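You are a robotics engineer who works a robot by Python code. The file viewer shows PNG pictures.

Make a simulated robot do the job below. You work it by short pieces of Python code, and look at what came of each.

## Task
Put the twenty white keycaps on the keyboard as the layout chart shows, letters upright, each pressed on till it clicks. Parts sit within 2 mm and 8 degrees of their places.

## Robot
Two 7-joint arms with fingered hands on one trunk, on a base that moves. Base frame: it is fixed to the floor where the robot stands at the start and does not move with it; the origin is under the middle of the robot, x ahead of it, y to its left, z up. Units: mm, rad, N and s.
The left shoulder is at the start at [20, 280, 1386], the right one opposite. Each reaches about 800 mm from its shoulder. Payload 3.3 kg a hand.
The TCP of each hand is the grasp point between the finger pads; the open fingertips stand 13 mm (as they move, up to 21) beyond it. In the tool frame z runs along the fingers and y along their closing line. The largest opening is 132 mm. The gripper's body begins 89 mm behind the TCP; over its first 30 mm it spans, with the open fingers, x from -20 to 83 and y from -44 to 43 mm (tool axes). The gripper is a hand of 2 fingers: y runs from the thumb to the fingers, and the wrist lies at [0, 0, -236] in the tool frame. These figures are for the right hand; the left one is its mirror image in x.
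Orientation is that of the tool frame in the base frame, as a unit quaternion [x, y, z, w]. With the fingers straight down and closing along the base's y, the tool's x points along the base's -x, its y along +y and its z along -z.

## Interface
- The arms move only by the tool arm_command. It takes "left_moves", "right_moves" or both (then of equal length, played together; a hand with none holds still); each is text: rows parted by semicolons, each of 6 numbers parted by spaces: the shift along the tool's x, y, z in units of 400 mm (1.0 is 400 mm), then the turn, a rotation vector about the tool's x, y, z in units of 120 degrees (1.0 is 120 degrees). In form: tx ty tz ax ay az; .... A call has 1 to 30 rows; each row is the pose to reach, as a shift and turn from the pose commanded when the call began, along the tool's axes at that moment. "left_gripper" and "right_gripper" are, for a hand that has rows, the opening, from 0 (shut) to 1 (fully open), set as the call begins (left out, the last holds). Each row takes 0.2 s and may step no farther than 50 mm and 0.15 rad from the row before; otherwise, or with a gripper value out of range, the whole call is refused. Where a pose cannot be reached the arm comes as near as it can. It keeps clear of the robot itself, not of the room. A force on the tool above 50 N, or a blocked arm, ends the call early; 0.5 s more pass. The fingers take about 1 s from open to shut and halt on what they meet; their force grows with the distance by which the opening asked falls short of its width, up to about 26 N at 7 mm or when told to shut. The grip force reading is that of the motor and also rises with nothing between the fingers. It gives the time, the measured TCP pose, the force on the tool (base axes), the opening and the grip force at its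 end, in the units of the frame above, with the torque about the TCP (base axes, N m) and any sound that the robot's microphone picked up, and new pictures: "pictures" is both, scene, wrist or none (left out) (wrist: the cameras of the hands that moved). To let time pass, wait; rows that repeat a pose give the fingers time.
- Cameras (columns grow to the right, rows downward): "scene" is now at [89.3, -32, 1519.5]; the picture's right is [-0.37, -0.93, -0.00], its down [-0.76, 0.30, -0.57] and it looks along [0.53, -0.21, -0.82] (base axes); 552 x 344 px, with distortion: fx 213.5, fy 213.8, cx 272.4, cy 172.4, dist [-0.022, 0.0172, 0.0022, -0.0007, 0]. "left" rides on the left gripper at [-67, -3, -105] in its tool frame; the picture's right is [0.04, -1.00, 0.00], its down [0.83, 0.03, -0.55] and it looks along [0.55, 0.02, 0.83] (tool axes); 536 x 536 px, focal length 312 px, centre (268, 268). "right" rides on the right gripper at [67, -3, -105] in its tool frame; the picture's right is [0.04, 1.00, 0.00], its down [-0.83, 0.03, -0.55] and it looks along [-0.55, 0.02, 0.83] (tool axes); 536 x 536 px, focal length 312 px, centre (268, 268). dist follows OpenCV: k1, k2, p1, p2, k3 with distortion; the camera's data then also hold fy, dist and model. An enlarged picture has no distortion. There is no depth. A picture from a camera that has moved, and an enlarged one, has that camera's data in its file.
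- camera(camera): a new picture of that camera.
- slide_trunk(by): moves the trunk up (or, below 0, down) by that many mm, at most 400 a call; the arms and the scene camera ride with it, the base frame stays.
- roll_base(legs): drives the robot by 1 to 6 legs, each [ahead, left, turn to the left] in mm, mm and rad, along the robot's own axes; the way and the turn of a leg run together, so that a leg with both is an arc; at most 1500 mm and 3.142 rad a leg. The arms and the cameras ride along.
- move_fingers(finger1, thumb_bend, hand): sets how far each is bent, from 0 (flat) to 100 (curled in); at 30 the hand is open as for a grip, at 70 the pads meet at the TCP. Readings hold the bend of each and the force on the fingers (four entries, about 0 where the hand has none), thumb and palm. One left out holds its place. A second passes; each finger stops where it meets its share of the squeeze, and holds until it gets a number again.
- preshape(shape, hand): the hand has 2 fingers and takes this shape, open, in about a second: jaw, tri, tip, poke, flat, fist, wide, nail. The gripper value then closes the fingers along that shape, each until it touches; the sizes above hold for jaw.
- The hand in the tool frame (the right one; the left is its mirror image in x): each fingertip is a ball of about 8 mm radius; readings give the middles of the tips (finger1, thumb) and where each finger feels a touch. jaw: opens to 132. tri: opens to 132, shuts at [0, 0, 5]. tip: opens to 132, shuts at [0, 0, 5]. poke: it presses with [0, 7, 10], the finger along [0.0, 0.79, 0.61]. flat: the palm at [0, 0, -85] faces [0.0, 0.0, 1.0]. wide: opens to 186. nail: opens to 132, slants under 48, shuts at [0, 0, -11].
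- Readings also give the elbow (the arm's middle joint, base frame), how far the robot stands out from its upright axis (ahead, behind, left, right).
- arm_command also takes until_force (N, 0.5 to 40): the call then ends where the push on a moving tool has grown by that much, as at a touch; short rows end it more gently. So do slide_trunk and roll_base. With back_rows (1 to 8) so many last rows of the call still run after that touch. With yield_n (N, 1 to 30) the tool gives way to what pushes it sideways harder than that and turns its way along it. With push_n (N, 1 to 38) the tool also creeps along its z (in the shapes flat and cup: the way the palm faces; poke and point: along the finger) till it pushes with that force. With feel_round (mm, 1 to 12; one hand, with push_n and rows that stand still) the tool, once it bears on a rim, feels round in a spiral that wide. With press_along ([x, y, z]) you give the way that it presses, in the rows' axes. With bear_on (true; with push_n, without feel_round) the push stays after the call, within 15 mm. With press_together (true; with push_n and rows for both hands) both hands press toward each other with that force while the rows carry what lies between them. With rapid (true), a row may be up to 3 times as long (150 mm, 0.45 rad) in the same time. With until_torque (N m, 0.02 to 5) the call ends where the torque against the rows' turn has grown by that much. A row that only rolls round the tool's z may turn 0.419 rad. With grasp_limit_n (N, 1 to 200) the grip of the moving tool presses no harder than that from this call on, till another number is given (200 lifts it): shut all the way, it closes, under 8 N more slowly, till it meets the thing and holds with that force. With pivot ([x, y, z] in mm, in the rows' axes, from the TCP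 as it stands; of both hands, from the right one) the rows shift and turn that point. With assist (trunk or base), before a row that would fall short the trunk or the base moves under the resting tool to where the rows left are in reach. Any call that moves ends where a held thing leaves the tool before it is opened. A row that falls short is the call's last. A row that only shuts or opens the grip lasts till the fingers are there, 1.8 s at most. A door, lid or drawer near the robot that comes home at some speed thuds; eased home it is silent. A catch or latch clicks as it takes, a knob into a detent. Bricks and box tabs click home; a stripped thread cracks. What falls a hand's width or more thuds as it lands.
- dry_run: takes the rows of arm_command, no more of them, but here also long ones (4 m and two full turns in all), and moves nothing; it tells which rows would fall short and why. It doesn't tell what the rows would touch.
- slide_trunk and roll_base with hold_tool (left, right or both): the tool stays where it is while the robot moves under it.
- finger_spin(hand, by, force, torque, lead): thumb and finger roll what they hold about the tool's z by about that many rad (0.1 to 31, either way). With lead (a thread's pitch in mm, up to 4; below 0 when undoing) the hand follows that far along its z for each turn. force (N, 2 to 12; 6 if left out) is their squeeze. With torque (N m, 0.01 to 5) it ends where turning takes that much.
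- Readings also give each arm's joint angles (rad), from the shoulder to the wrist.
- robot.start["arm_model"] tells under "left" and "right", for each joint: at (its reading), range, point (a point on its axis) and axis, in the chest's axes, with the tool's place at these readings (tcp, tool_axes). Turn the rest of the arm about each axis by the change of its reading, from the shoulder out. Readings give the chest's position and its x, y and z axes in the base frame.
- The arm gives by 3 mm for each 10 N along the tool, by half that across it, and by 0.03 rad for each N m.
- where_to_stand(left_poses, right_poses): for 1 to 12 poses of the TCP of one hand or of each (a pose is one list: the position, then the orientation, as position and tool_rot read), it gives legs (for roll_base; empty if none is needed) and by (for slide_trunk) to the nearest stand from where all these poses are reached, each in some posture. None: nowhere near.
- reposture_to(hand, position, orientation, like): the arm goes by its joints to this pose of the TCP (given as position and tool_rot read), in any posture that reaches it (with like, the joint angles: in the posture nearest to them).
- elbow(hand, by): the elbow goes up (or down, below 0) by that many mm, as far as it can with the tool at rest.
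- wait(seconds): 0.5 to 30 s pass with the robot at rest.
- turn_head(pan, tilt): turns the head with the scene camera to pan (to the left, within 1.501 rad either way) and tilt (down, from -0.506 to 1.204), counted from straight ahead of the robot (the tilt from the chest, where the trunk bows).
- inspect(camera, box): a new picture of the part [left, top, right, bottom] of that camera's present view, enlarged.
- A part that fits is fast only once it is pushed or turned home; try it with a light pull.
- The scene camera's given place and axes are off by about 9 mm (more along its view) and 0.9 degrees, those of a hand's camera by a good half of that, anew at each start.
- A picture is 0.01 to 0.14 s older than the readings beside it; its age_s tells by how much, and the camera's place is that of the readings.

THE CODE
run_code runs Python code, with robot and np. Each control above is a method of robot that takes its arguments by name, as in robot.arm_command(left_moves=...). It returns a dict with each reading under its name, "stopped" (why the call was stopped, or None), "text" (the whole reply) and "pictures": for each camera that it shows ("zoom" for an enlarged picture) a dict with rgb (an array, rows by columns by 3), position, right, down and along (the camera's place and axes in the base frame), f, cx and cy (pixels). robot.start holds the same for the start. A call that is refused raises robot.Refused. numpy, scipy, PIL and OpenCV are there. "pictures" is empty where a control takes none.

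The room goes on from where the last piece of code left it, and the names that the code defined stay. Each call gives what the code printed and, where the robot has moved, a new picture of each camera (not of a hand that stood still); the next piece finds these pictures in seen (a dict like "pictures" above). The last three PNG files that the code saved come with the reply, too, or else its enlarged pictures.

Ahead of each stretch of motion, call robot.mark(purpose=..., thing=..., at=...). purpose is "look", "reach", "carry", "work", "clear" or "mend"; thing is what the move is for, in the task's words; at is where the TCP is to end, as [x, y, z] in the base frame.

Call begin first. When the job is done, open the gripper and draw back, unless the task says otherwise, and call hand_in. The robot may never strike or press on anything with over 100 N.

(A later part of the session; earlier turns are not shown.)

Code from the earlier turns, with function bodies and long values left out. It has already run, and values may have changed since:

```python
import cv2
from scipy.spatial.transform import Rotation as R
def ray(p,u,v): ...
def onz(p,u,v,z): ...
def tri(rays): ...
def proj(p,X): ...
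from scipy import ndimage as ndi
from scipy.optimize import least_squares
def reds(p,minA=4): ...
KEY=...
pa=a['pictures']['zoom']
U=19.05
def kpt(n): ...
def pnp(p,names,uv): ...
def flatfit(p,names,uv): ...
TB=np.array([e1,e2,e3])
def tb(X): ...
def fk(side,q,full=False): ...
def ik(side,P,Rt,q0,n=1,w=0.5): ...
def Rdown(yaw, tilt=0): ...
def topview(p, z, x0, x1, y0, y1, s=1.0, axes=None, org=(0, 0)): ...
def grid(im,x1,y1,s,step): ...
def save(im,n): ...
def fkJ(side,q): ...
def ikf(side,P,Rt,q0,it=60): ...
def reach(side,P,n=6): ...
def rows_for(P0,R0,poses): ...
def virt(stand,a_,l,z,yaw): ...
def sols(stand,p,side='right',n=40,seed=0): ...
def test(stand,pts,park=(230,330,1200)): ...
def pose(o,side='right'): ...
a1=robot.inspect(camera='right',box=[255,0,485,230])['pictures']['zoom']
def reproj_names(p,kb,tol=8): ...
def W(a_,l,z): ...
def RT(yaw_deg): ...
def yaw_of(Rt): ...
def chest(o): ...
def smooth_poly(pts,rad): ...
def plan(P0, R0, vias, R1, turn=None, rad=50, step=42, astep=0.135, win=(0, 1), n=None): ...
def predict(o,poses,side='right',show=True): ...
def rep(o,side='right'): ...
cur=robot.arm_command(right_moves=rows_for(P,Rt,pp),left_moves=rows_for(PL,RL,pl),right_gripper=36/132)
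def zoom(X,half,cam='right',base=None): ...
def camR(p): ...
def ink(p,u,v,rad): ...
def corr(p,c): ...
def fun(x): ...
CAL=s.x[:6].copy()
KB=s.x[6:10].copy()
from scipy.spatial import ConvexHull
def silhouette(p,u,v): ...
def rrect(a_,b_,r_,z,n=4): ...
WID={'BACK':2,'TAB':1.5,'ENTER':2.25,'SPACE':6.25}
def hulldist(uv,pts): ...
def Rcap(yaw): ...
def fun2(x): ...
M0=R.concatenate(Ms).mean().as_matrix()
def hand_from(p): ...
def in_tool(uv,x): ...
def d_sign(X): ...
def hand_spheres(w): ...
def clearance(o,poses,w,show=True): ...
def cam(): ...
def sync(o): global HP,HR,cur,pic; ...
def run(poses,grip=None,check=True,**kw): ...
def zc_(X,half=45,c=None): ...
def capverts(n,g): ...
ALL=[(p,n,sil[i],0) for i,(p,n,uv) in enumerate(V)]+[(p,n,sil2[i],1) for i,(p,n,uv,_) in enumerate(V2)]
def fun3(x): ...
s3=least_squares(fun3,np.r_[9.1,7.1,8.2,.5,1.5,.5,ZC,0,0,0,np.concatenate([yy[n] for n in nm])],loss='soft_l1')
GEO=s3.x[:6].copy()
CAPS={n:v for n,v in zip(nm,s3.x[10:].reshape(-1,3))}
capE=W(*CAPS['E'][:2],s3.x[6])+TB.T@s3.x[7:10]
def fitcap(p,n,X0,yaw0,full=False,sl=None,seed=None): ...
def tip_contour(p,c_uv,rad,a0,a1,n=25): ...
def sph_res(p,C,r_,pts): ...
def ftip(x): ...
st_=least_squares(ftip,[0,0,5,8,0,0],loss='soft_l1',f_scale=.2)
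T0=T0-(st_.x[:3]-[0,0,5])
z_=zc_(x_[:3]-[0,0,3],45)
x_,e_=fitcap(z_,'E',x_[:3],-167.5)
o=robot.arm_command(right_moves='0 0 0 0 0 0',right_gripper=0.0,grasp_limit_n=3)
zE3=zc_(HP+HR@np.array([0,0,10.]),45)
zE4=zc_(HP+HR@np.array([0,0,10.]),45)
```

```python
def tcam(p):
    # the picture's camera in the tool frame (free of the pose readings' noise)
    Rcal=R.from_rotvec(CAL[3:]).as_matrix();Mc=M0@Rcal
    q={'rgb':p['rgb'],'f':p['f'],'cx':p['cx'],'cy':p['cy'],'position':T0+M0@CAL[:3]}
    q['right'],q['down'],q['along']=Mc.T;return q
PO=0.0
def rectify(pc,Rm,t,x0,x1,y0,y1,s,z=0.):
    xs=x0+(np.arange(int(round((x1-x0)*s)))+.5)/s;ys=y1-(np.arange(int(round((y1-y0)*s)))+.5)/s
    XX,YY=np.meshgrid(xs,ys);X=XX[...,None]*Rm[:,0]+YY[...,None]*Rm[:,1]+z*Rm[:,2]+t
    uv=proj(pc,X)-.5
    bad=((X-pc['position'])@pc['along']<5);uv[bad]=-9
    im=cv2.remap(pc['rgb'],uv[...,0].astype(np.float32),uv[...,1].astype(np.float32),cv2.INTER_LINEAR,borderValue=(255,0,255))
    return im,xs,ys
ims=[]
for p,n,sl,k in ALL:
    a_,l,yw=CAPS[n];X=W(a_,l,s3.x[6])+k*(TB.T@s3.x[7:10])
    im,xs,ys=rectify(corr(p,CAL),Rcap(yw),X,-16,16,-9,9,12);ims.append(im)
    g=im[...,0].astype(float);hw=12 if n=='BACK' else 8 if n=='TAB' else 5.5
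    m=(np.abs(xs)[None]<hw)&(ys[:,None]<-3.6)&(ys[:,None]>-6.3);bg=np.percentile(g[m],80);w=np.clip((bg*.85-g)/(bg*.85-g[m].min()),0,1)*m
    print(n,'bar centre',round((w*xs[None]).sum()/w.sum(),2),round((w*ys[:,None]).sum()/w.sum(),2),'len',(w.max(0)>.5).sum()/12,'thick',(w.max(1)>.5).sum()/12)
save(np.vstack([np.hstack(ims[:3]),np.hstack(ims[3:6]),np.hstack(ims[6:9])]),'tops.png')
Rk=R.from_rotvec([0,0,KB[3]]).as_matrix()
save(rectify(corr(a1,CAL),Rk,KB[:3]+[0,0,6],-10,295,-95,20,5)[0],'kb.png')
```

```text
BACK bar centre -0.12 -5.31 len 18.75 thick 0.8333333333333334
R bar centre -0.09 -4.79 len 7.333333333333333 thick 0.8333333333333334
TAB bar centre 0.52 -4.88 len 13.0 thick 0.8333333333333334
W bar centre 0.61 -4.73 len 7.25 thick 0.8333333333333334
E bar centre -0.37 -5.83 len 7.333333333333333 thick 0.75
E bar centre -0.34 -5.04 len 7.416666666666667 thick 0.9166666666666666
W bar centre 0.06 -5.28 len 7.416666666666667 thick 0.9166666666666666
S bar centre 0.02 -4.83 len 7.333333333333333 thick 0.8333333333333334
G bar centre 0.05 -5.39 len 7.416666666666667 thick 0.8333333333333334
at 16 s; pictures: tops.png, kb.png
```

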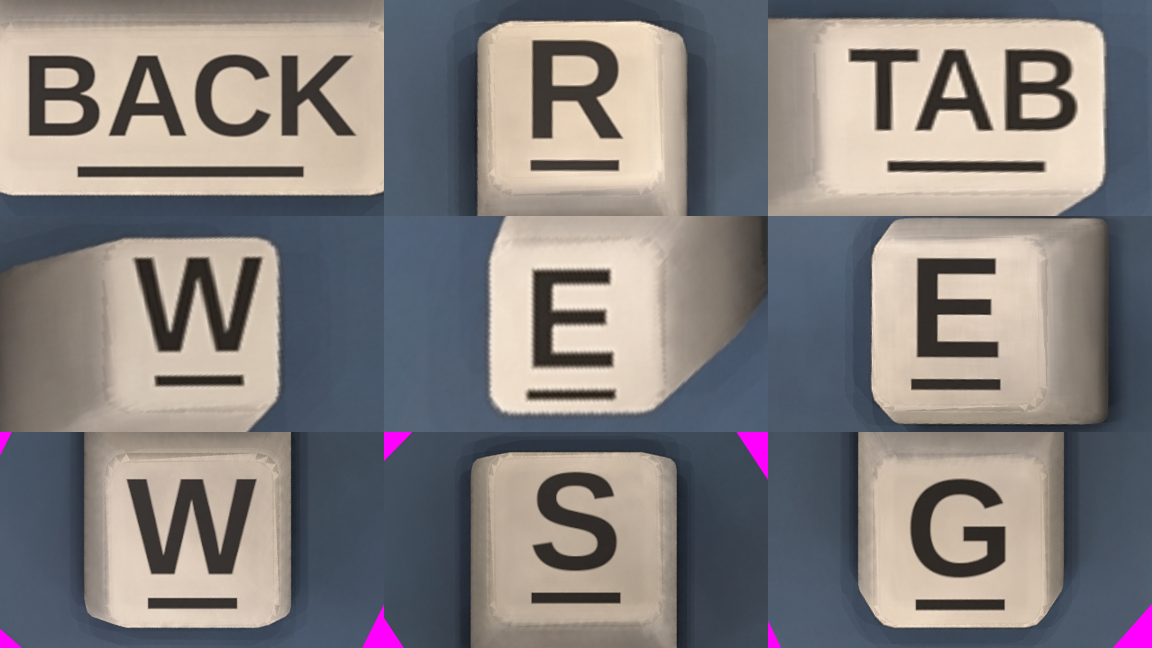

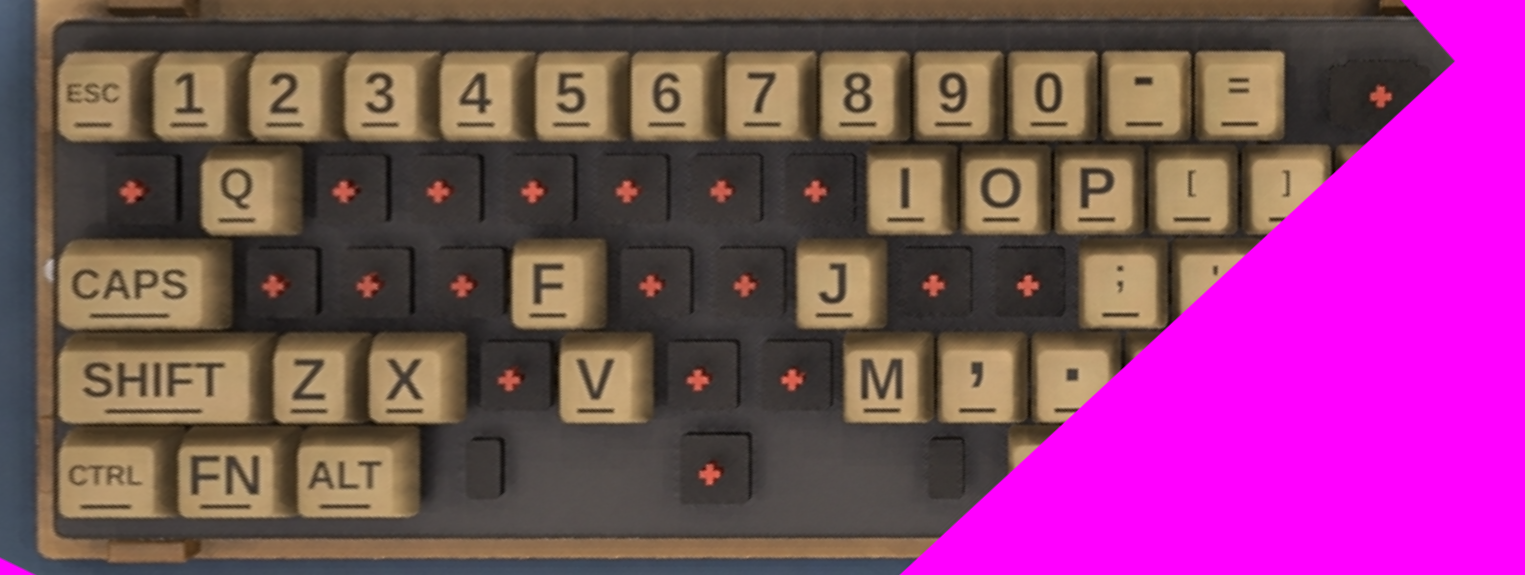

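```python
BEIGE={'ESC':(.5,0,1),'-':(11.5,0,1),'=':(12.5,0,1),'Q':(2,1,1),'I':(9,1,1),'O':(10,1,1),'P':(11,1,1),'[':(12,1,1),']':(13,1,1),'/':(14.25,1,1.5),'CAPS':(.875,2,1.75),'F':(5.25,2,1),'J':(8.25,2,1),';':(11.25,2,1),"'":(12.25,2,1),'SHL':(1.125,3,2.25),'Z':(2.75,3,1),'X':(3.75,3,1),'V':(5.75,3,1),'M':(8.75,3,1),',':(9.75,3,1),'.':(10.75,3,1),'?':(11.75,3,1),'SHR':(13.625,3,2.75),'CTL':(.625,4,1.25),'FNL':(1.875,4,1.25),'ALL':(3.125,4,1.25),'ALR':(10.625,4,1.25),'FNR':(11.875,4,1.25),'MENU':(13.125,4,1.25),'CTR':(14.375,4,1.25)}
for i in range(10): BEIGE['n%d'%((i+1)%10)]=(1.5+i,0,1)
BAR=5.1;TOPZ=0.5
def barlen(w): return 7.35+(w-1)*U*.6
def darkmap(im,s):
    g=im[...,0].astype(np.float32)*.5+im[...,1].astype(np.float32)*.5
    k=int(2.2*s)|1;bg=cv2.morphologyEx(cv2.GaussianBlur(g,(0,0),s*.08),cv2.MORPH_CLOSE,np.ones((k,k),np.uint8))
    return np.clip((bg-g)/(bg+1),0,1),bg
def find_bar(pc,Rm,t,L,s=10,search=1.2):
    # bar expected at the origin of (Rm,t), along x. returns its offset (dx,dy), angle, or None
    im,xs,ys=rectify(pc,Rm,t,-L/2-2.5-search,L/2+2.5+search,-2.2-search,2.2+search,s)
    D,bg=darkmap(im,s);f_=im.astype(float)
    ok=(f_[...,1]>0)|(f_[...,0]<250)
    tx=(np.arange(int((L+2)*s))+.5)/s;tx-=tx.mean();ty=(np.arange(int(2*s))+.5)/s;ty-=ty.mean()
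    T=((np.abs(tx)[None]<L/2)&(np.abs(ty)[:,None]<.43)).astype(np.float32);T=cv2.GaussianBlur(T,(0,0),s*.1)
    C=cv2.matchTemplate(D,T,cv2.TM_CCOEFF_NORMED);cx_=xs[0]+(np.arange(C.shape[1])+(T.shape[1]-1)/2)/s;cy_=ys[0]-(np.arange(C.shape[0])+(T.shape[0]-1)/2)/s
    C[:,np.abs(cx_)>search]=-1;C[np.abs(cy_)>search]=-1
    j,i=np.unravel_index(C.argmax(),C.shape)
    if C[j,i]<.72: return None
    x,y=cx_[i],cy_[j]
    for it in range(2):
        m=(np.abs(xs-x)[None]<L/2+.8)&(np.abs(ys-y)[:,None]<.85)
        w=np.clip(D-.12,0,None)*m
        if w.sum()<=0: return None
        prof=w.sum(0);lev=np.median(prof[np.abs(xs-x)<L/2-.5]);pc_=np.clip(prof/(lev+1e-9),0,.8)
        if lev<=0: return None
        x=(pc_*xs).sum()/pc_.sum();y=(w*ys[:,None]).sum()/w.sum()
    rim=(np.abs(xs-x)[None]<L/2+1.2)&(np.abs(ys-y)[:,None]<1.1)
    if not ok[rim].all() or bg[rim].min()<.55*bg[rim].max(): return None
    if abs(pc_.sum()/.8/s-L)>.07*L+.35 or D[m].max()<.3: return None
    col=f_[rim&(D<.1)].mean(0) if (rim&(D<.1)).any() else np.zeros(3)
    if not(col[0]>col[2] and col[1]>=col[2]*.97 and col[0]>60): return None
    sel=(np.abs(xs-x)<L/2-.6)&(prof>0);yc=(w*ys[:,None]).sum(0)[sel]/prof[sel];ang=np.degrees(np.polyfit(xs[sel],yc,1)[0])
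    return x,y,ang,C[j,i]
def coarse(pcs,Rm,t,rng=7,s=4):
    best=None;acc=None
    T=None
    for pc in pcs:
        im,xs,ys=rectify(pc,Rm,t,-20,305,-105,25,s);D,bg=darkmap(im,s);f_=im.astype(float)
        B=cv2.GaussianBlur(f_,(0,0),s*1.0);D=D*((B[...,0]>1.25*B[...,2])&(B[...,1]>1.12*B[...,2])&(bg>60))
        if T is None:
            T=np.zeros_like(D)
            for x,y,w in BEIGE.values(): T[(np.abs(xs-x*U)[None]<barlen(w)/2)&(np.abs(ys+y*U+BAR)[:,None]<.45)]=1
            T=cv2.GaussianBlur(T,(0,0),s*.25)-cv2.GaussianBlur(T,(0,0),s*.9);k=rng*s
        C=cv2.matchTemplate(D.astype(np.float32),T[k:-k,k:-k].astype(np.float32),cv2.TM_CCORR);acc=C if acc is None else acc+C
    j,i=np.unravel_index(acc.argmax(),acc.shape);return t+Rm[:,0]*(i-k)/s-Rm[:,1]*(j-k)/s
def inside(pc,X,m=6):
    uv=proj(pc,X);return bool(((X-pc['position'])@pc['along']>20).all() and (uv>m).all() and (uv<536-m).all())
def fitkb(pcs,Rm,t,do_coarse=True,verbose=True):
    if do_coarse: t=coarse(pcs,Rm,t)
    for it,search in enumerate((2.0,1.0)):
        ob=[]
        for n,(x,y,w) in BEIGE.items():
            k=np.array([x*U,-y*U-BAR,0]);X=t+Rm@k;L=barlen(w)
            for pc in pcs:
                if not inside(pc,np.array([X+Rm[:,0]*(L/2+1.5),X-Rm[:,0]*(L/2+1.5)])): continue
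                b=find_bar(pc,Rm,X,L,search=search)
                if b is not None: ob.append((n,pc,k,proj(pc,X+Rm[:,0]*b[0]+Rm[:,1]*b[1])));break
        if len(ob)<5: print('few bars',len(ob));return Rm,t,ob
        c=np.mean([o_[2] for o_ in ob],0);tc=t+Rm@c
        def f(x):
            R2=R.from_rotvec(x[3:]).as_matrix()@Rm
            return np.r_[np.concatenate([(proj(pc,tc+x[:3]+R2@(k-c))-uv)*np.linalg.norm(t+Rm@k-pc['position'])/pc['f']/.05 for n,pc,k,uv in ob]),x[3:5]/.01]
        s=least_squares(f,np.zeros(6),loss='soft_l1');Rm=R.from_rotvec(s.x[3:]).as_matrix()@Rm;t=tc+s.x[:3]-Rm@c
    if verbose: print('bars',len(ob),'rms mm %.3f'%(.05*np.sqrt((s.fun[:-2]**2).mean())))
    return Rm,t,ob
Rm,t,ob=fitkb([corr(a1,CAL)],Rk,KB[:3]+[0,0,6.5]);print(tb(t),R.from_matrix(Rm).as_rotvec().round(4).tolist())
Rm,t,ob=fitkb([corr(pa,CAL)],Rk,KB[:3]+[0,0,6.5]);print(tb(t),R.from_matrix(Rm).as_rotvec().round(4).tolist())
```

```text
bars 30 rms mm 0.014
[573.91 250.87 836.6 ] [0.0041, -0.0004, -1.9754]
bars 38 rms mm 0.033
[573.34 250.37 836.58] [0.0036, -0.0015, -1.9757]
at 16 s; pictures: none, as the robot has not moved
```

```python
KR,KT=fitkb([corr(a1,CAL)],Rk,KB[:3]+[0,0,6.5])[:2];KR=R.from_rotvec([0,0,-1.9755]).as_matrix()
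def purple(im):
    f_=cv2.GaussianBlur(im.astype(np.float32),(0,0),1.5)
    return (f_[...,2]>1.10*f_[...,1])&(f_[...,0]>1.03*f_[...,1])
def edge_obs(pc,Vt,Rm,t,mask,rng_mm,nmax=160):
    uv=proj(pc,Vt@Rm.T+t);h=ConvexHull(uv);poly=uv[h.vertices];sc=pc['f']/np.linalg.norm(t-pc['position'])
    seg=np.roll(poly,-1,0)-poly;L=np.linalg.norm(seg,axis=1);cum=np.r_[0,np.cumsum(L)]
    im=cv2.GaussianBlur(pc['rgb'].astype(np.float32),(0,0),1.);out=[];rr=np.arange(-rng_mm*sc,rng_mm*sc,.25)
    for d in np.linspace(0,cum[-1],nmax,endpoint=False):
        i=np.searchsorted(cum,d,side='right')-1;p_=poly[i]+seg[i]*(d-cum[i])/L[i];nn=np.array([seg[i][1],-seg[i][0]])/L[i]
        u=p_[0]+rr*nn[0];v=p_[1]+rr*nn[1]
        if u.min()<2 or v.min()<2 or u.max()>533 or v.max()>533 or mask[v.astype(int),u.astype(int)].any(): continue
        pr_=np.log(np.stack([ndi.map_coordinates(im[...,k],[v-.5,u-.5],order=1) for k in range(3)],1)+40)
        g=np.linalg.norm(np.gradient(pr_,axis=0),axis=1);g=ndi.gaussian_filter1d(g,2);k=np.argmax(g*np.exp(-.5*(rr/(rng_mm*sc))**2))
        if g[k]>.012 and 0<k<len(rr)-1: out.append((u[k],v[k]))
    return np.array(out)
INK={}
def make_ink(pc,n,Rm,t,s=10):
    hw=6.4+(WID.get(n,1)-1)*U/2
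    if n=='SPACE': hw=18
    im,xs,ys=rectify(pc,Rm,t,-hw-2,hw+2,-8.4,8.4,s,TOPZ);D,bg=darkmap(im,s)
    m=(np.abs(xs)[None]<hw)&(np.abs(ys)[:,None]<6.4);D=np.clip(D/np.percentile(D[m],99),0,1)*m
    INK[n]=(D,xs,ys,m,s,hw)
def fit6(pc,n,Rm,t,use_ink=True,level=None,dbg=None,rngs=(1.2,.5,.3),mask_on=True):
    Vt=capverts(n,GEO);mask=ndi.binary_dilation(ndi.binary_opening(purple(pc['rgb']),iterations=2),iterations=5) if mask_on else np.zeros((536,536),bool)
    sc=pc['f']/np.linalg.norm(t-pc['position'])
    for rng in rngs:
        pts=edge_obs(pc,Vt,Rm,t,mask,rng)
        if use_ink and n in INK:
            D0,xs,ys,m,s,hw=INK[n];sg=max(.12,rng*.4)*s
            im,_,_=rectify(pc,Rm,t,-hw-2,hw+2,-8.4,8.4,s,TOPZ);D,bg=darkmap(im,s)
            mk=rectify({**pc,'rgb':np.dstack([mask.astype(np.uint8)*255]*3)},Rm,t,-hw-2,hw+2,-8.4,8.4,s,TOPZ)[0][...,0]>0
            val=m&~mk;D=np.clip(D/max(.2,np.percentile(D[val],99)),0,1)*val
            Db=cv2.GaussianBlur(D,(0,0),sg);Tb=cv2.GaussianBlur(D0*val,(0,0),sg)
            good=ndi.binary_erosion(~mk,iterations=int(2*sg))&m;good[::2]=False;good[:,::2]=False
            jj,ii=np.nonzero(good);Xl=np.c_[xs[ii],ys[jj],np.full(len(ii),TOPZ)];Tv=Tb[jj,ii];c0=pc['position']
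        def f(x):
            R2=R.from_rotvec(x[3:]).as_matrix()@Rm;t2=t+x[:3]
            res=[hulldist(proj(pc,Vt@R2.T+t2),pts)/sc/.05]
            if use_ink and n in INK:
                Xw=Xl@R2.T+t2;dl=(Xw-c0)@Rm;ol=(c0-t)@Rm;Q=ol+dl*((TOPZ-ol[2])/dl[:,2])[:,None]
                res.append((ndi.map_coordinates(Db,[(ys[0]-Q[:,1])*s,(Q[:,0]-xs[0])*s],order=1)-Tv)*3)
            if level is not None: res.append(np.cross(R2[:,2],level[0])/level[1])
            return np.concatenate(res)
        so=least_squares(f,np.zeros(6),loss='cauchy',x_scale=[1,1,1,.1,.1,.1],diff_step=None);Rm=R.from_rotvec(so.x[3:]).as_matrix()@Rm;t=t+so.x[:3]
    e=so.fun[:len(pts)]*.05
    if dbg:
        im=pc['rgb'].copy();q=proj(pc,Vt@Rm.T+t)
        for k in (q[:16],q[16:32]): cv2.polylines(im,[(k-.5).round().astype(np.int32)],True,(0,255,0),1)
        for u,v in pts: cv2.circle(im,(int(u),int(v)),1,(255,0,0),-1)
        save(im,dbg)
    return Rm,t,(len(pts),round(float(np.median(np.abs(e))),3),round(float((np.abs(e)<.12).mean()),2))
FL=np.diag([-1.,1,-1])
def cap_in_tool(dyaw): return FL@R.from_rotvec([0,0,-np.pi/2+np.radians(dyaw)]).as_matrix()  # dyaw = cap yaw - hand yaw
def describe(Rm,t):
    A=FL@Rm;return 'top',t.round(2).tolist(),'dyaw',round(np.degrees(np.arctan2(A[1,0],A[0,0]))+90,2),'tilt deg',np.degrees(-Rm[:2,2]).round(2).tolist()
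UP=np.array([0,0,-1.])
Rm,t,q=fit6(tcam(z_),'E',cap_in_tool(-90),np.array([.5,.46,6.73]),use_ink=False,level=(UP,.0005));print(describe(Rm,t),q)
make_ink(tcam(z_),'E',Rm,t)
for p in (z_,zE3,zE4):
    R2,t2,q=fit6(tcam(p),'E',Rm,t,dbg='held.png');print(describe(R2,t2),q)
```

```text
bars 30 rms mm 0.014
('top', [0.24, 0.46, 7.23], 'dyaw', np.float64(269.8), 'tilt deg', [-0.01, -0.01]) (160, 0.029, 0.99)
('top', [0.23, 0.47, 7.26], 'dyaw', np.float64(269.78), 'tilt deg', [-0.19, -0.09]) (160, 0.029, 0.99)
('top', [0.2, 1.06, 7.33], 'dyaw', np.float64(269.82), 'tilt deg', [-0.03, -0.25]) (101, 0.013, 1.0)
('top', [0.28, 1.15, 7.6], 'dyaw', np.float64(269.82), 'tilt deg', [0.11, -1.08]) (102, 0.003, 0.99)
at 16 s; pictures: held.png
```

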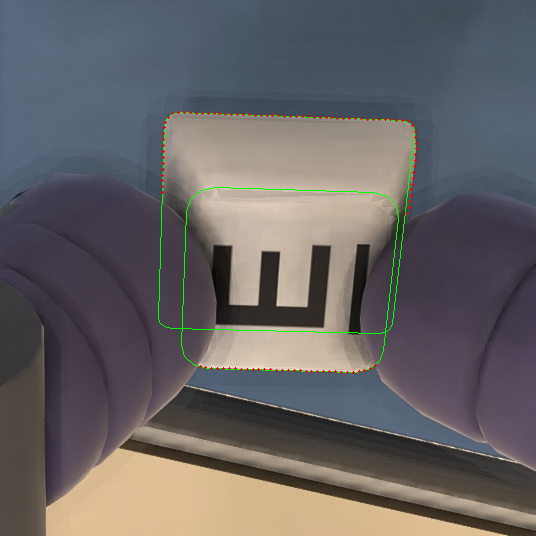

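```python
HELD=['E',R2,t2]
FB=15.4
def keyW(n): return KT+KR@kpt(n)
def tool_for(n,gap,hyaw):
    Rt=RT(hyaw);c=HELD[2]+HELD[1]@np.array([0,0,-GEO[2]]);X=keyW(n)-Rt@np.array([c[0],c[1],0]);X[2]=KT[2]+FB+gap;return X,Rt
X,Rt=tool_for('E',9,90.1)
pp=plan(HP,HR,[W(720,-160,875),W(565,-110,885),W(550,110,885),X],Rt,rad=70,win=(0.02,.93))
print(clearance(cur,pp,12))
run(pp)
def tiles(boxes=((90,60,270,240),(266,60,446,240),(0,0,268,268),(268,0,536,268),(178,220,358,400))):
    return [tcam(robot.inspect(camera='right',box=list(b))['pictures']['zoom']) for b in boxes]
def kb_in_tool(do_coarse=True):
    pcs=tiles();Rm,t,ob=fitkb(pcs,HR.T@KR,HR.T@(KT-HP),do_coarse);return Rm,t,ob,pcs
def held(dbg='held.png'):
    n=HELD[0];hf=45 if WID.get(n,1)==1 else 70
    p=zc_(HP+HR@(HELD[2]+[0,0,3]),hf);R2,t2,q=fit6(tcam(p),n,HELD[1],HELD[2],dbg=dbg);print('held',describe(R2,t2),q);HELD[1:]=[R2,t2];return p
def errors(n,Rk_,tk_):
    A=Rk_.T@HELD[1];c=Rk_.T@(HELD[2]+HELD[1]@np.array([0,0,-GEO[2]])-tk_)-kpt(n)
    yaw=np.degrees(np.arctan2(A[1,0],A[0,0]));tl=np.degrees(A[:2,2]);fg=(Rk_.T@(np.array([[0,16.5,FB],[0,-16.5,FB]])-tk_).T)[2]
    print('cap base off stem',c.round(2),'yaw %.2f'%yaw,'tilt',tl.round(2),'finger gaps',fg.round(2));return c,yaw,tl,fg
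Rk_,tk_,ob,pcs=kb_in_tool();held();errors('E',Rk_,tk_)
print('kb world',tb(HP+HR@tk_),R.from_matrix(HR@Rk_).as_rotvec().round(4).tolist())
```

```text
pred q [ 1.25  0.12 -2.1   1.49 -0.98 -0.27  0.5 ] maxerr 0.0 elbow [ 654.   42. 1280.] q7 range 0.5 2.19
rows 24 hand-chart (np.float64(28.7), 2, [65.0, 0.0, -110.0]) arm-chart (np.float64(64.1), 1, 0)
(np.float64(28.7), np.float64(64.1), np.float64(0.02368256497976251))
t 21.0 tb [555.79 177.69 861.4 ] yaw 89.9 tilt [-0.003, 0.002] F [-0.4, -0.2, -0.5] open 9.8 grip 3.5 stopped None
   q [1.227, 0.141, -2.049, 1.504, -1.018, -0.307, 0.494] elbow [ 658.   37. 1275.] tips [[-0.1, 14.0, 4.8], [0.2, -11.9, 4.2]] ff [2.0, 0.0, 0.0, 0.0, 2.1, 0.1] chest z 1384.2
   > right_touch: [[0.1, 8.6, 7.5], [0.3, -5.7, 8.7]]
   > right joints allow a turn about the tool's z of: [2.793, -3.665]
   cam-derived [556.4  174.59 862.51] yaw 90.01 tilt [-0.003, -0.0008] aim [555.81 174.98 861.  ]
bars 12 rms mm 0.010
held ('top', [0.49, 1.38, 8.66], 'dyaw', np.float64(269.77), 'tilt deg', [0.02, -4.02]) (102, 0.007, 1.0)
cap base off stem [-2.36  0.03 10.58] yaw -0.26 tilt [-0.23 -3.77] finger gaps [12.08 11.93]
kb world [574.52 247.97 835.35] [0.0039, 0.0005, -1.9741]
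at 21 s; pictures: scene, right, held.png
```

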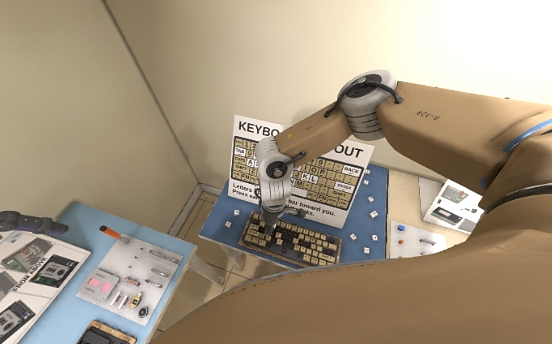

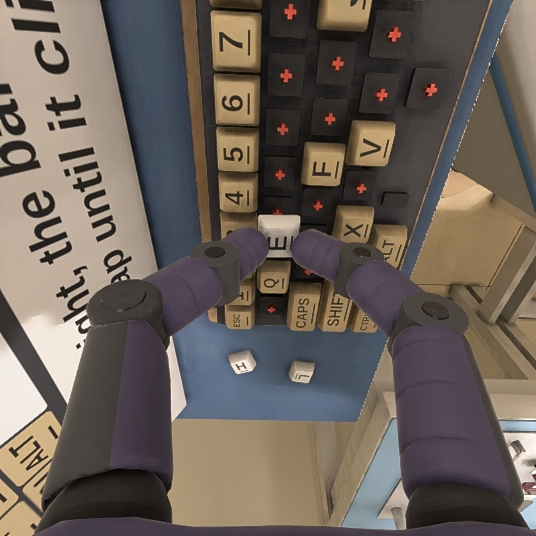

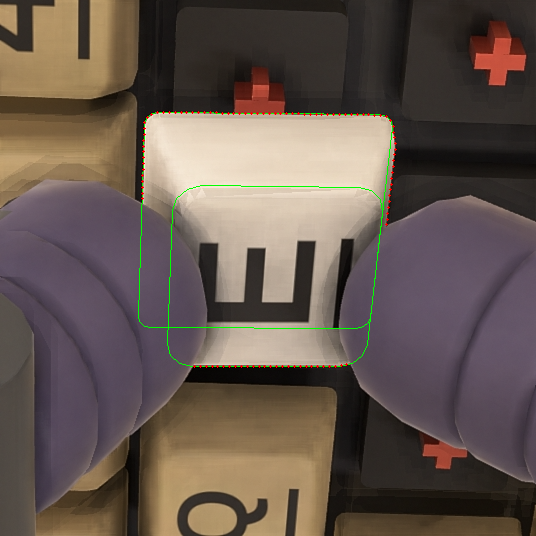

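```python
def place_delta(n,Rk_,tk_,gap,tgain=.6,off=(0,0)):
    # tool motion (in the present tool frame) that puts the cap's base over the stem with the lower fingertip gap mm above the caps
    Rc,tc=HELD[1],HELD[2];b=tc+Rc@np.array([0,0,-GEO[2]])
    rv=R.from_matrix(Rk_@Rc.T).as_rotvec();rv[:2]*=tgain;dR=R.from_rotvec(rv).as_matrix()
    goal=tk_+Rk_@(kpt(n)+[off[0],off[1],0]);dt=goal-dR@b
    fg=((np.array([[0,16.5,FB],[0,-16.5,FB]])@dR.T+dt-tk_)@Rk_)[:,2]
    return dt+Rk_[:,2]*(gap-fg.min()),dR
def rel(dt,dR=np.eye(3),fr=(1,),**kw):
    rv=R.from_matrix(dR).as_rotvec()
    return run([(HP+HR@(np.array(dt)*f_),HR@R.from_rotvec(rv*f_).as_matrix()) for f_ in fr],check=False,**kw)
def track(dt,dR,Rk_,tk_): return dR.T@Rk_,dR.T@(tk_-dt)
dt,dR=place_delta('E',Rk_,tk_,.8);print(dt)
rel(dt,dR,(.7,1))
Rk_,tk_,ob=fitkb(tiles(),*track(dt,dR,Rk_,tk_),False);held();errors('E',Rk_,tk_)
```

```text
[ 2.35 -0.68 10.5 ]
t 22.4 tb [556.68 172.3  850.7 ] yaw 90.0 tilt [-0.04, 0.005] F [1.6, -0.4, 0.9] open 9.8 grip 3.5 stopped None
   q [1.204, 0.166, -2.056, 1.471, -0.97, -0.281, 0.429] elbow [ 658.   30. 1270.] tips [[-0.1, 14.0, 4.8], [0.2, -11.9, 4.2]] ff [2.0, 0.1, 0.0, 0.0, 2.2, 0.0] chest z 1384.2
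   > right_touch: [[0.1, 7.9, 9.1], [0.1, -6.1, 7.8]]
   > right joints allow a turn about the tool's z of: [2.967, -3.665]
   cam-derived [557.01 173.16 852.42] yaw 90.04 tilt [-0.0389, 0.0031] aim [557.04 172.23 852.01]
bars 11 rms mm 0.045
held ('top', [0.53, 1.37, 8.67], 'dyaw', np.float64(269.81), 'tilt deg', [-0.07, -4.09]) (101, 0.012, 1.0)
cap base off stem [ 1.36  0.19 -0.32] yaw -0.05 tilt [ 0.08 -1.86] finger gaps [1.73 0.45]
at 22 s; pictures: scene, right, held.png
```

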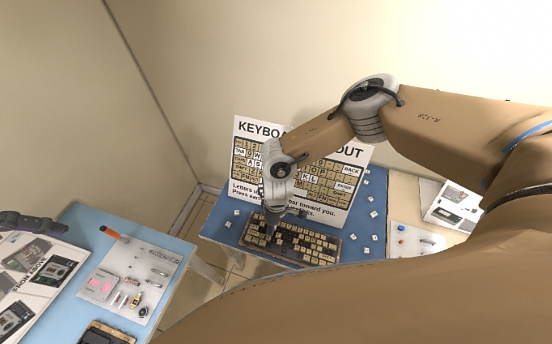

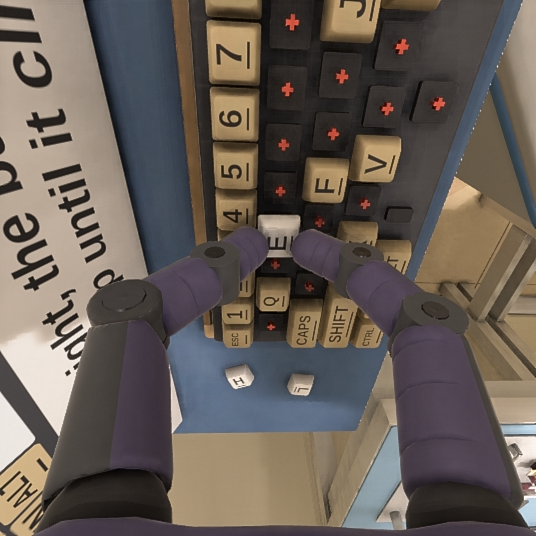

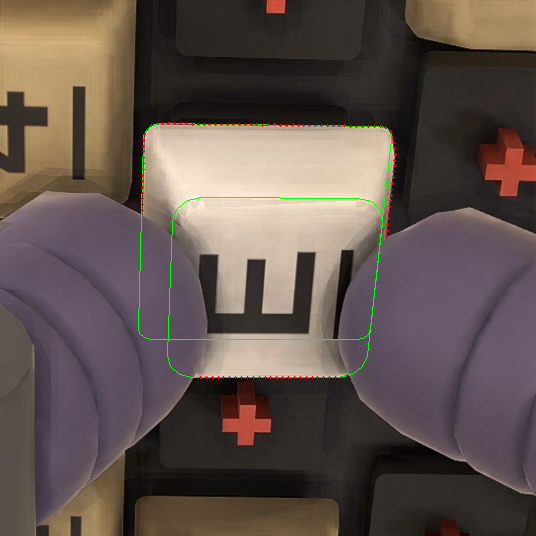

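```python
def stem_top(pc,Rk_,tk_,n,zs=-5.9,s=16):
    X=tk_+Rk_@(kpt(n)+[0,0,zs])
    if not inside(pc,X[None],20): return None
    im,xs,ys=rectify(pc,Rk_,X,-4,4,-4,4,s);f_=im.astype(np.float32)
    red=((f_[...,0]>1.5*f_[...,1])&(f_[...,0]>f_[...,2]*1.5)&(f_[...,0]>60));
    if red.sum()<s*s*5: return None
    g=f_[...,0]*red;hi=np.percentile(g[red],85);top=(g>.88*hi).astype(np.float32)
    ts=(np.arange(5*s)+.5)/s-2.5;T=(((np.abs(ts)[None]<2.05)&(np.abs(ts)[:,None]<.62))|((np.abs(ts)[None]<.62)&(np.abs(ts)[:,None]<2.05))).astype(np.float32)
    C=cv2.matchTemplate(cv2.GaussianBlur(top,(0,0),2),cv2.GaussianBlur(T,(0,0),2),cv2.TM_CCOEFF_NORMED);j,i=np.unravel_index(C.argmax(),C.shape)
    d=(tk_+Rk_@kpt(n)-pc['position'])@Rk_
    return np.array([xs[0]+(i+(5*s-1)/2)/s,ys[0]-(j+(5*s-1)/2)/s]),C[j,i],d[:2]/-d[2]
pcs=tiles()
for n in KEY:
    for pc in pcs:
        r_=stem_top(pc,Rk_,tk_,n)
        if r_ is not None: print(n,r_[0],round(float(r_[1]),2),'slope',r_[2]);break
print([o_[0] for o_ in ob])
save(rectify(pcs[0],Rk_,tk_+Rk_@kpt('E'),-20,70,-25,25,12,-5.9)[0],'a.png')
```

```text
TAB [-0.81 -0.19] 0.96 slope [-1.05 -0.1 ]
W [-0.56 -0.25] 0.93 slope [-0.7 -0.1]
R [-0.25 -0.19] 0.98 slope [-0.39 -0.1 ]
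T [-0.19 -0.19] 0.98 slope [-0.24 -0.1 ]
Y [-0.06 -0.19] 0.99 slope [-0.08 -0.1 ]
U [ 0.06 -0.19] 0.98 slope [ 0.07 -0.1 ]
A [-0.62 -0.38] 0.97 slope [-0.82 -0.26]
D [-0.31 -0.31] 0.93 slope [-0.51 -0.26]
G [-0.12 -0.31] 0.99 slope [-0.2  -0.26]
H [-0.06 -0.31] 0.99 slope [-0.04 -0.26]
C [-0.31 -0.44] 0.99 slope [-0.43 -0.41]
B [-0.06 -0.44] 0.99 slope [-0.12 -0.41]
N [ 0.   -0.44] 0.99 slope [ 0.03 -0.41]
SPACE [-0.06 -0.56] 0.99 slope [-0.1  -0.57]
['ESC', 'Q', 'CAPS', 'F', 'V', 'n1', 'n2', 'n4', 'n5', 'n6', 'n7']
at 22 s; pictures: a.png
```

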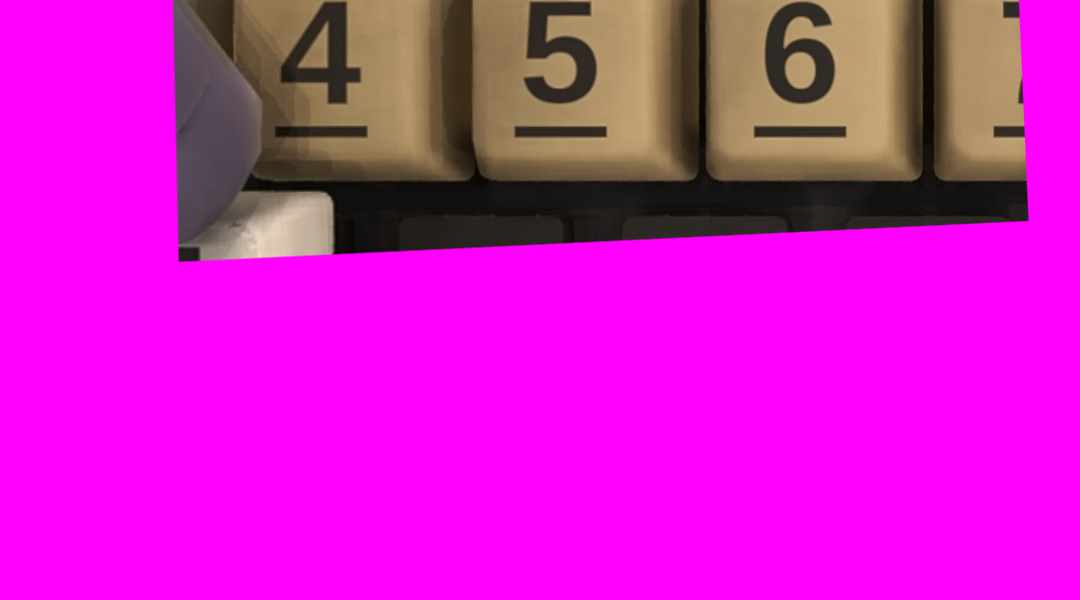

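```python
BAR=5.0;ZS=-5.15
Rk_,tk_,ob=fitkb(pcs,Rk_,tk_,False);errors('E',Rk_,tk_)
dt,dR=place_delta('E',Rk_,tk_,.5,tgain=0);print(dt)
rel(dt,dR)
Rk_,tk_,ob=fitkb(tiles(),*track(dt,dR,Rk_,tk_),False);held();errors('E',Rk_,tk_)
```

```text
bars 11 rms mm 0.043
cap base off stem [ 1.36  0.29 -0.32] yaw -0.05 tilt [ 0.08 -1.86] finger gaps [1.73 0.45]
[-1.37  0.29 -0.04]
t 23.1 tb [555.03 174.64 850.3 ] yaw 90.0 tilt [-0.04, 0.005] F [-0.2, 0.5, 0.3] open 9.8 grip 2.5 stopped None
   q [1.206, 0.162, -2.054, 1.471, -0.972, -0.281, 0.433] elbow [ 661.   30. 1269.] tips [[-0.1, 14.0, 4.8], [0.2, -11.9, 4.2]] ff [2.0, 0.0, 0.1, 0.1, 2.2, 0.0] chest z 1384.2
   > right_touch: [[0.1, 7.8, 8.8], [-1.1, -5.8, 8.3]]
   > right joints allow a turn about the tool's z of: [2.967, -3.665]
   cam-derived [556.97 174.49 852.36] yaw 90.04 tilt [-0.0381, 0.0038] aim [556.72 174.53 852.48]
bars 10 rms mm 0.019
held ('top', [0.54, 1.37, 8.67], 'dyaw', np.float64(269.81), 'tilt deg', [-0.07, -4.09]) (102, 0.013, 1.0)
cap base off stem [ 0.45 -0.36  0.48] yaw -0.08 tilt [ 0.07 -1.87] finger gaps [2.52 1.24]
at 23 s; pictures: scene, held.png
```

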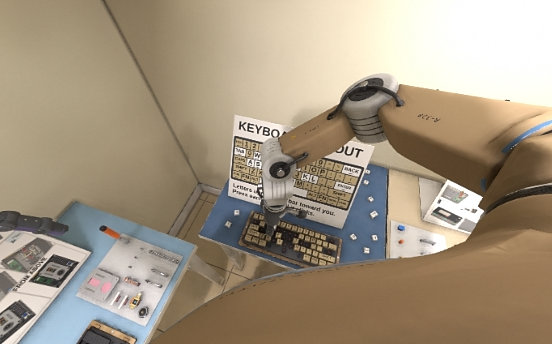

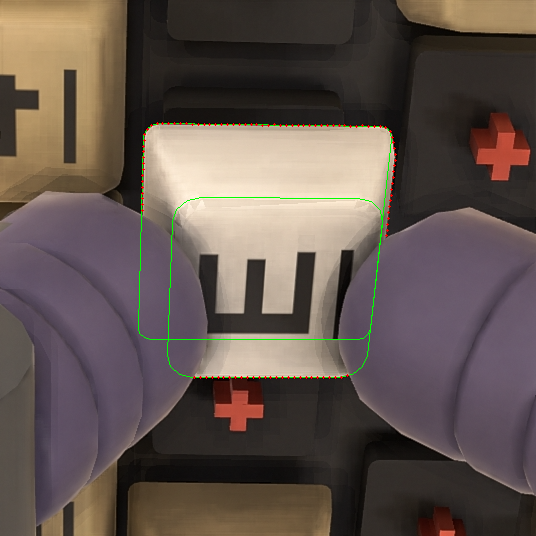

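```python
rel([0,0,0],grip=24)
Rk_,tk_,ob=fitkb(tiles(),Rk_,tk_,False)
X=tk_+Rk_@(kpt('E')+[0,0,0]);p=zc_(HP+HR@X,45)
```

```text
t 24.0 tb [554.99 174.73 850.3 ] yaw 90.0 tilt [-0.04, 0.005] F [-0.4, -0.6, 0.2] open 23.1 grip 0.0 stopped None
   q [1.206, 0.162, -2.054, 1.471, -0.972, -0.279, 0.433] elbow [ 661.   30. 1269.] tips [[-0.2, 19.7, 4.8], [0.3, -20.5, 4.5]] ff [0.1, 0.0, 0.1, 0.1, 0.0, 0.1] chest z 1384.2
   > right joints allow a turn about the tool's z of: [2.967, -3.665]
   cam-derived [556.91 174.6  852.27] yaw 90.06 tilt [-0.0381, 0.0039] aim [556.97 174.49 852.36]
bars 11 rms mm 0.009
at 24 s; pictures: scene, right, 130_zoom.png, 131_zoom.png, 132_zoom.png
```

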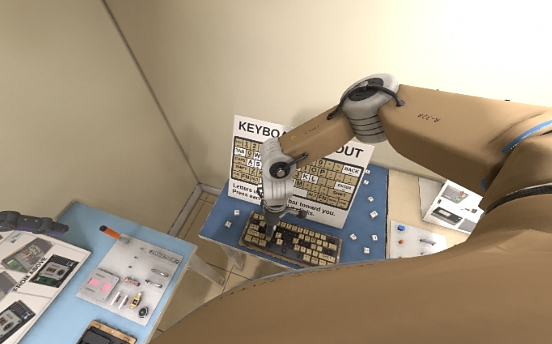

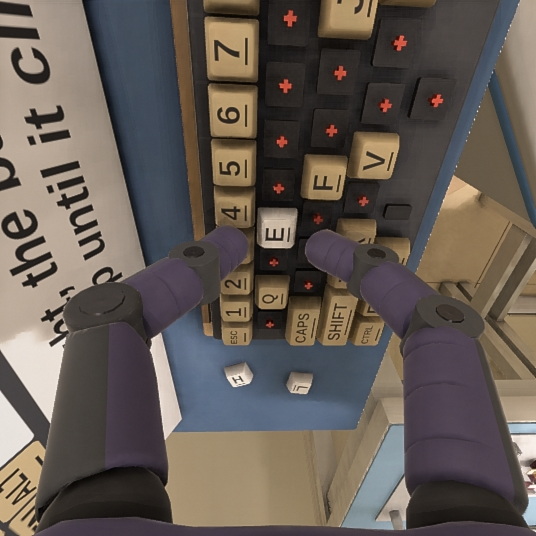

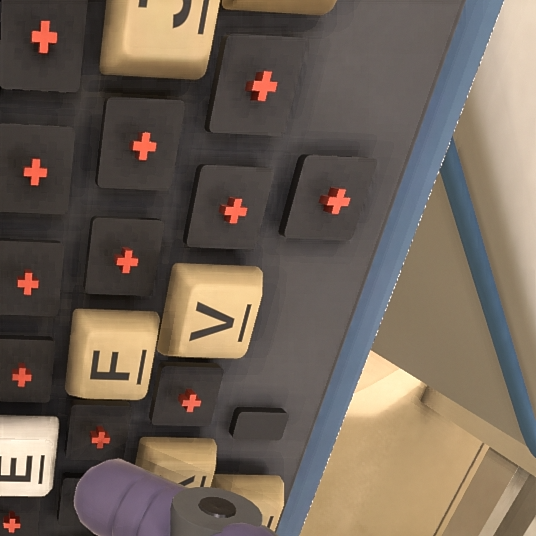

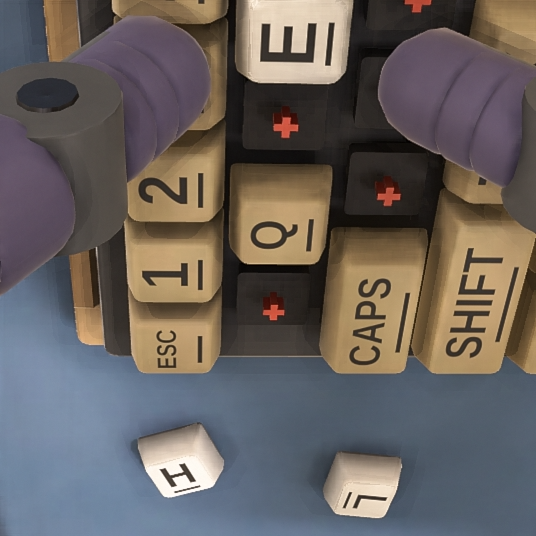

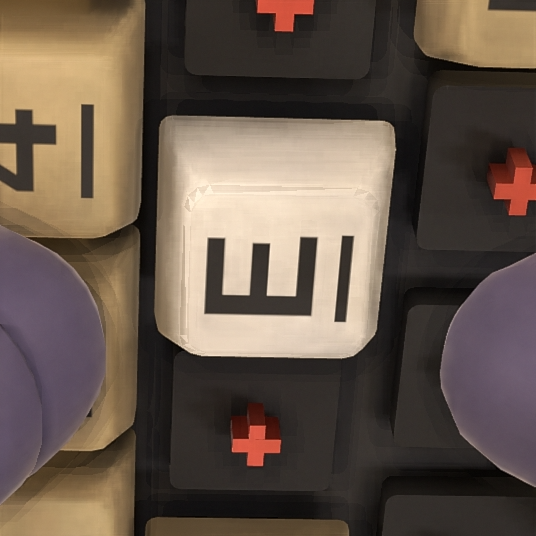

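```python
def seated(n,Rk_,tk_,z0=2.,dbg='seat.png',level=None,yaw=0):
    X=tk_+Rk_@(kpt(n)+[0,0,z0]);hf=45 if WID.get(n,1)==1 else 70
    p=zc_(HP+HR@X,hf);Rm=Rk_@R.from_rotvec([0,0,np.radians(yaw)]).as_matrix()
    # first find the height along the print's line of sight
    pc=tcam(p);best=None
    for z in np.arange(-1.5,5.6,1.):
        b=find_bar(pc,Rm,tk_+Rk_@(kpt(n)+[0,-BAR,z+TOPZ]),barlen(WID.get(n,1)),search=1.5)
        if b is not None and (best is None or np.hypot(*b[:2])<best[0]): best=(np.hypot(*b[:2]),z,b)
    if best is not None: X=tk_+Rk_@(kpt(n)+[best[2][0],best[2][1],best[1]])
    R2,t2,q=fit6(pc,n,Rm,X,dbg=dbg,rngs=(.8,.5,.3),level=level)
    A=Rk_.T@R2;c=Rk_.T@(t2+R2[:,2]*TOPZ-tk_)-kpt(n)
    print(n,'top off place',c.round(2),'yaw %.2f'%np.degrees(np.arctan2(A[1,0],A[0,0])),'tilt',np.degrees(A[:2,2]).round(2),q);return c,R2,t2
c,R2,t2=seated('E',Rk_,tk_)
```

```text
E top off place [-0.21 -0.33  0.2 ] yaw -0.00 tilt [ 0.04 -0.15] (160, 0.012, 0.99)
at 24 s; pictures: seat.png
```

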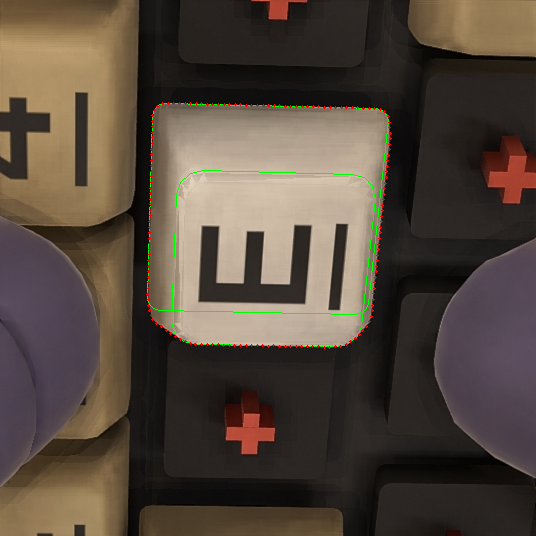

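```python
def press_pose(n,Rk_,tk_,gap,side,w,tilt=12,dx=0,hy=None):
    # tool pose in the present tool frame with the lowest point of finger `side` gap mm over key n
    zt_=-Rk_[:,2];xt=np.array([1.,0,0]);xt=xt-zt_*(xt@zt_);xt/=np.linalg.norm(xt);Rv=np.array([xt,np.cross(zt_,xt),zt_]).T
    dR=Rv@R.from_rotvec([side*np.radians(tilt),0,0]).as_matrix()
    cp=np.array([0,side*(w/2+8+2.5),FB])
    return tk_+Rk_@(kpt(n)+[dx,0,gap])-dR@cp,dR,cp
def to_world(dt,dR): return HP+HR@dt,HR@dR
def arc_to(dt,dR,cp,Rk_,lift=2,fr=(.4,.8,1)):
    rv=R.from_matrix(dR).as_rotvec();c1=dt+dR@cp;out=[]
    for f_ in fr:
        Rf=R.from_rotvec(rv*f_).as_matrix();c=cp+(c1-cp)*f_+Rk_[:,2]*lift*np.sin(np.pi*f_);out.append(to_world(c-Rf@cp,Rf))
    return out
robot.mark(purpose='work',thing='keycap E',at=(keyW('E')+[0,0,15]).round().tolist())
dt,dR,cp=press_pose('E',Rk_,tk_,3,+1,23.1)
pp=arc_to(dt,dR,cp,Rk_);print(clearance(cur,pp,24));run(pp)
Rk_,tk_,ob=fitkb(tiles(),*track(dt,dR,Rk_,tk_));print('tip over key',Rk_.T@(cp-tk_)-kpt('E'))
p=zc_(HP+HR@cp,60)
```

```text
pred q [ 1.21  0.04 -2.11  1.48 -1.11 -0.49  0.63] maxerr 0.0 elbow [ 635.   58. 1268.] q7 range 0.5 0.63
rows 3 hand-chart (np.float64(49.1), 2, [0.0, -20.0, 5.0]) arm-chart (np.float64(163.1), 0, 0)
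(np.float64(49.1), np.float64(163.1), np.float64(0.020602458895368717))
t 25.1 tb [572.53 173.64 857.1 ] yaw 90.2 tilt [0.204, 0.006] F [-0.2, -0.3, -0.6] open 23.2 grip 0.1 stopped None
   q [1.204, 0.044, -2.103, 1.499, -1.124, -0.504, 0.639] elbow [ 638.   57. 1269.] tips [[-0.2, 19.7, 4.8], [0.3, -20.5, 4.5]] ff [0.1, 0.0, 0.0, 0.0, 0.0, 0.0] chest z 1384.0
   > right joints allow a turn about the tool's z of: [2.618, -3.84]
   cam-derived [573.89 174.44 857.24] yaw 90.25 tilt [0.2053, 0.0037] aim [574.24 174.43 857.65]
bars 11 rms mm 0.010
tip over key [0.16 0.32 2.64]
at 25 s; pictures: scene, right, 141_zoom.png, 142_zoom.png, 143_zoom.png
```

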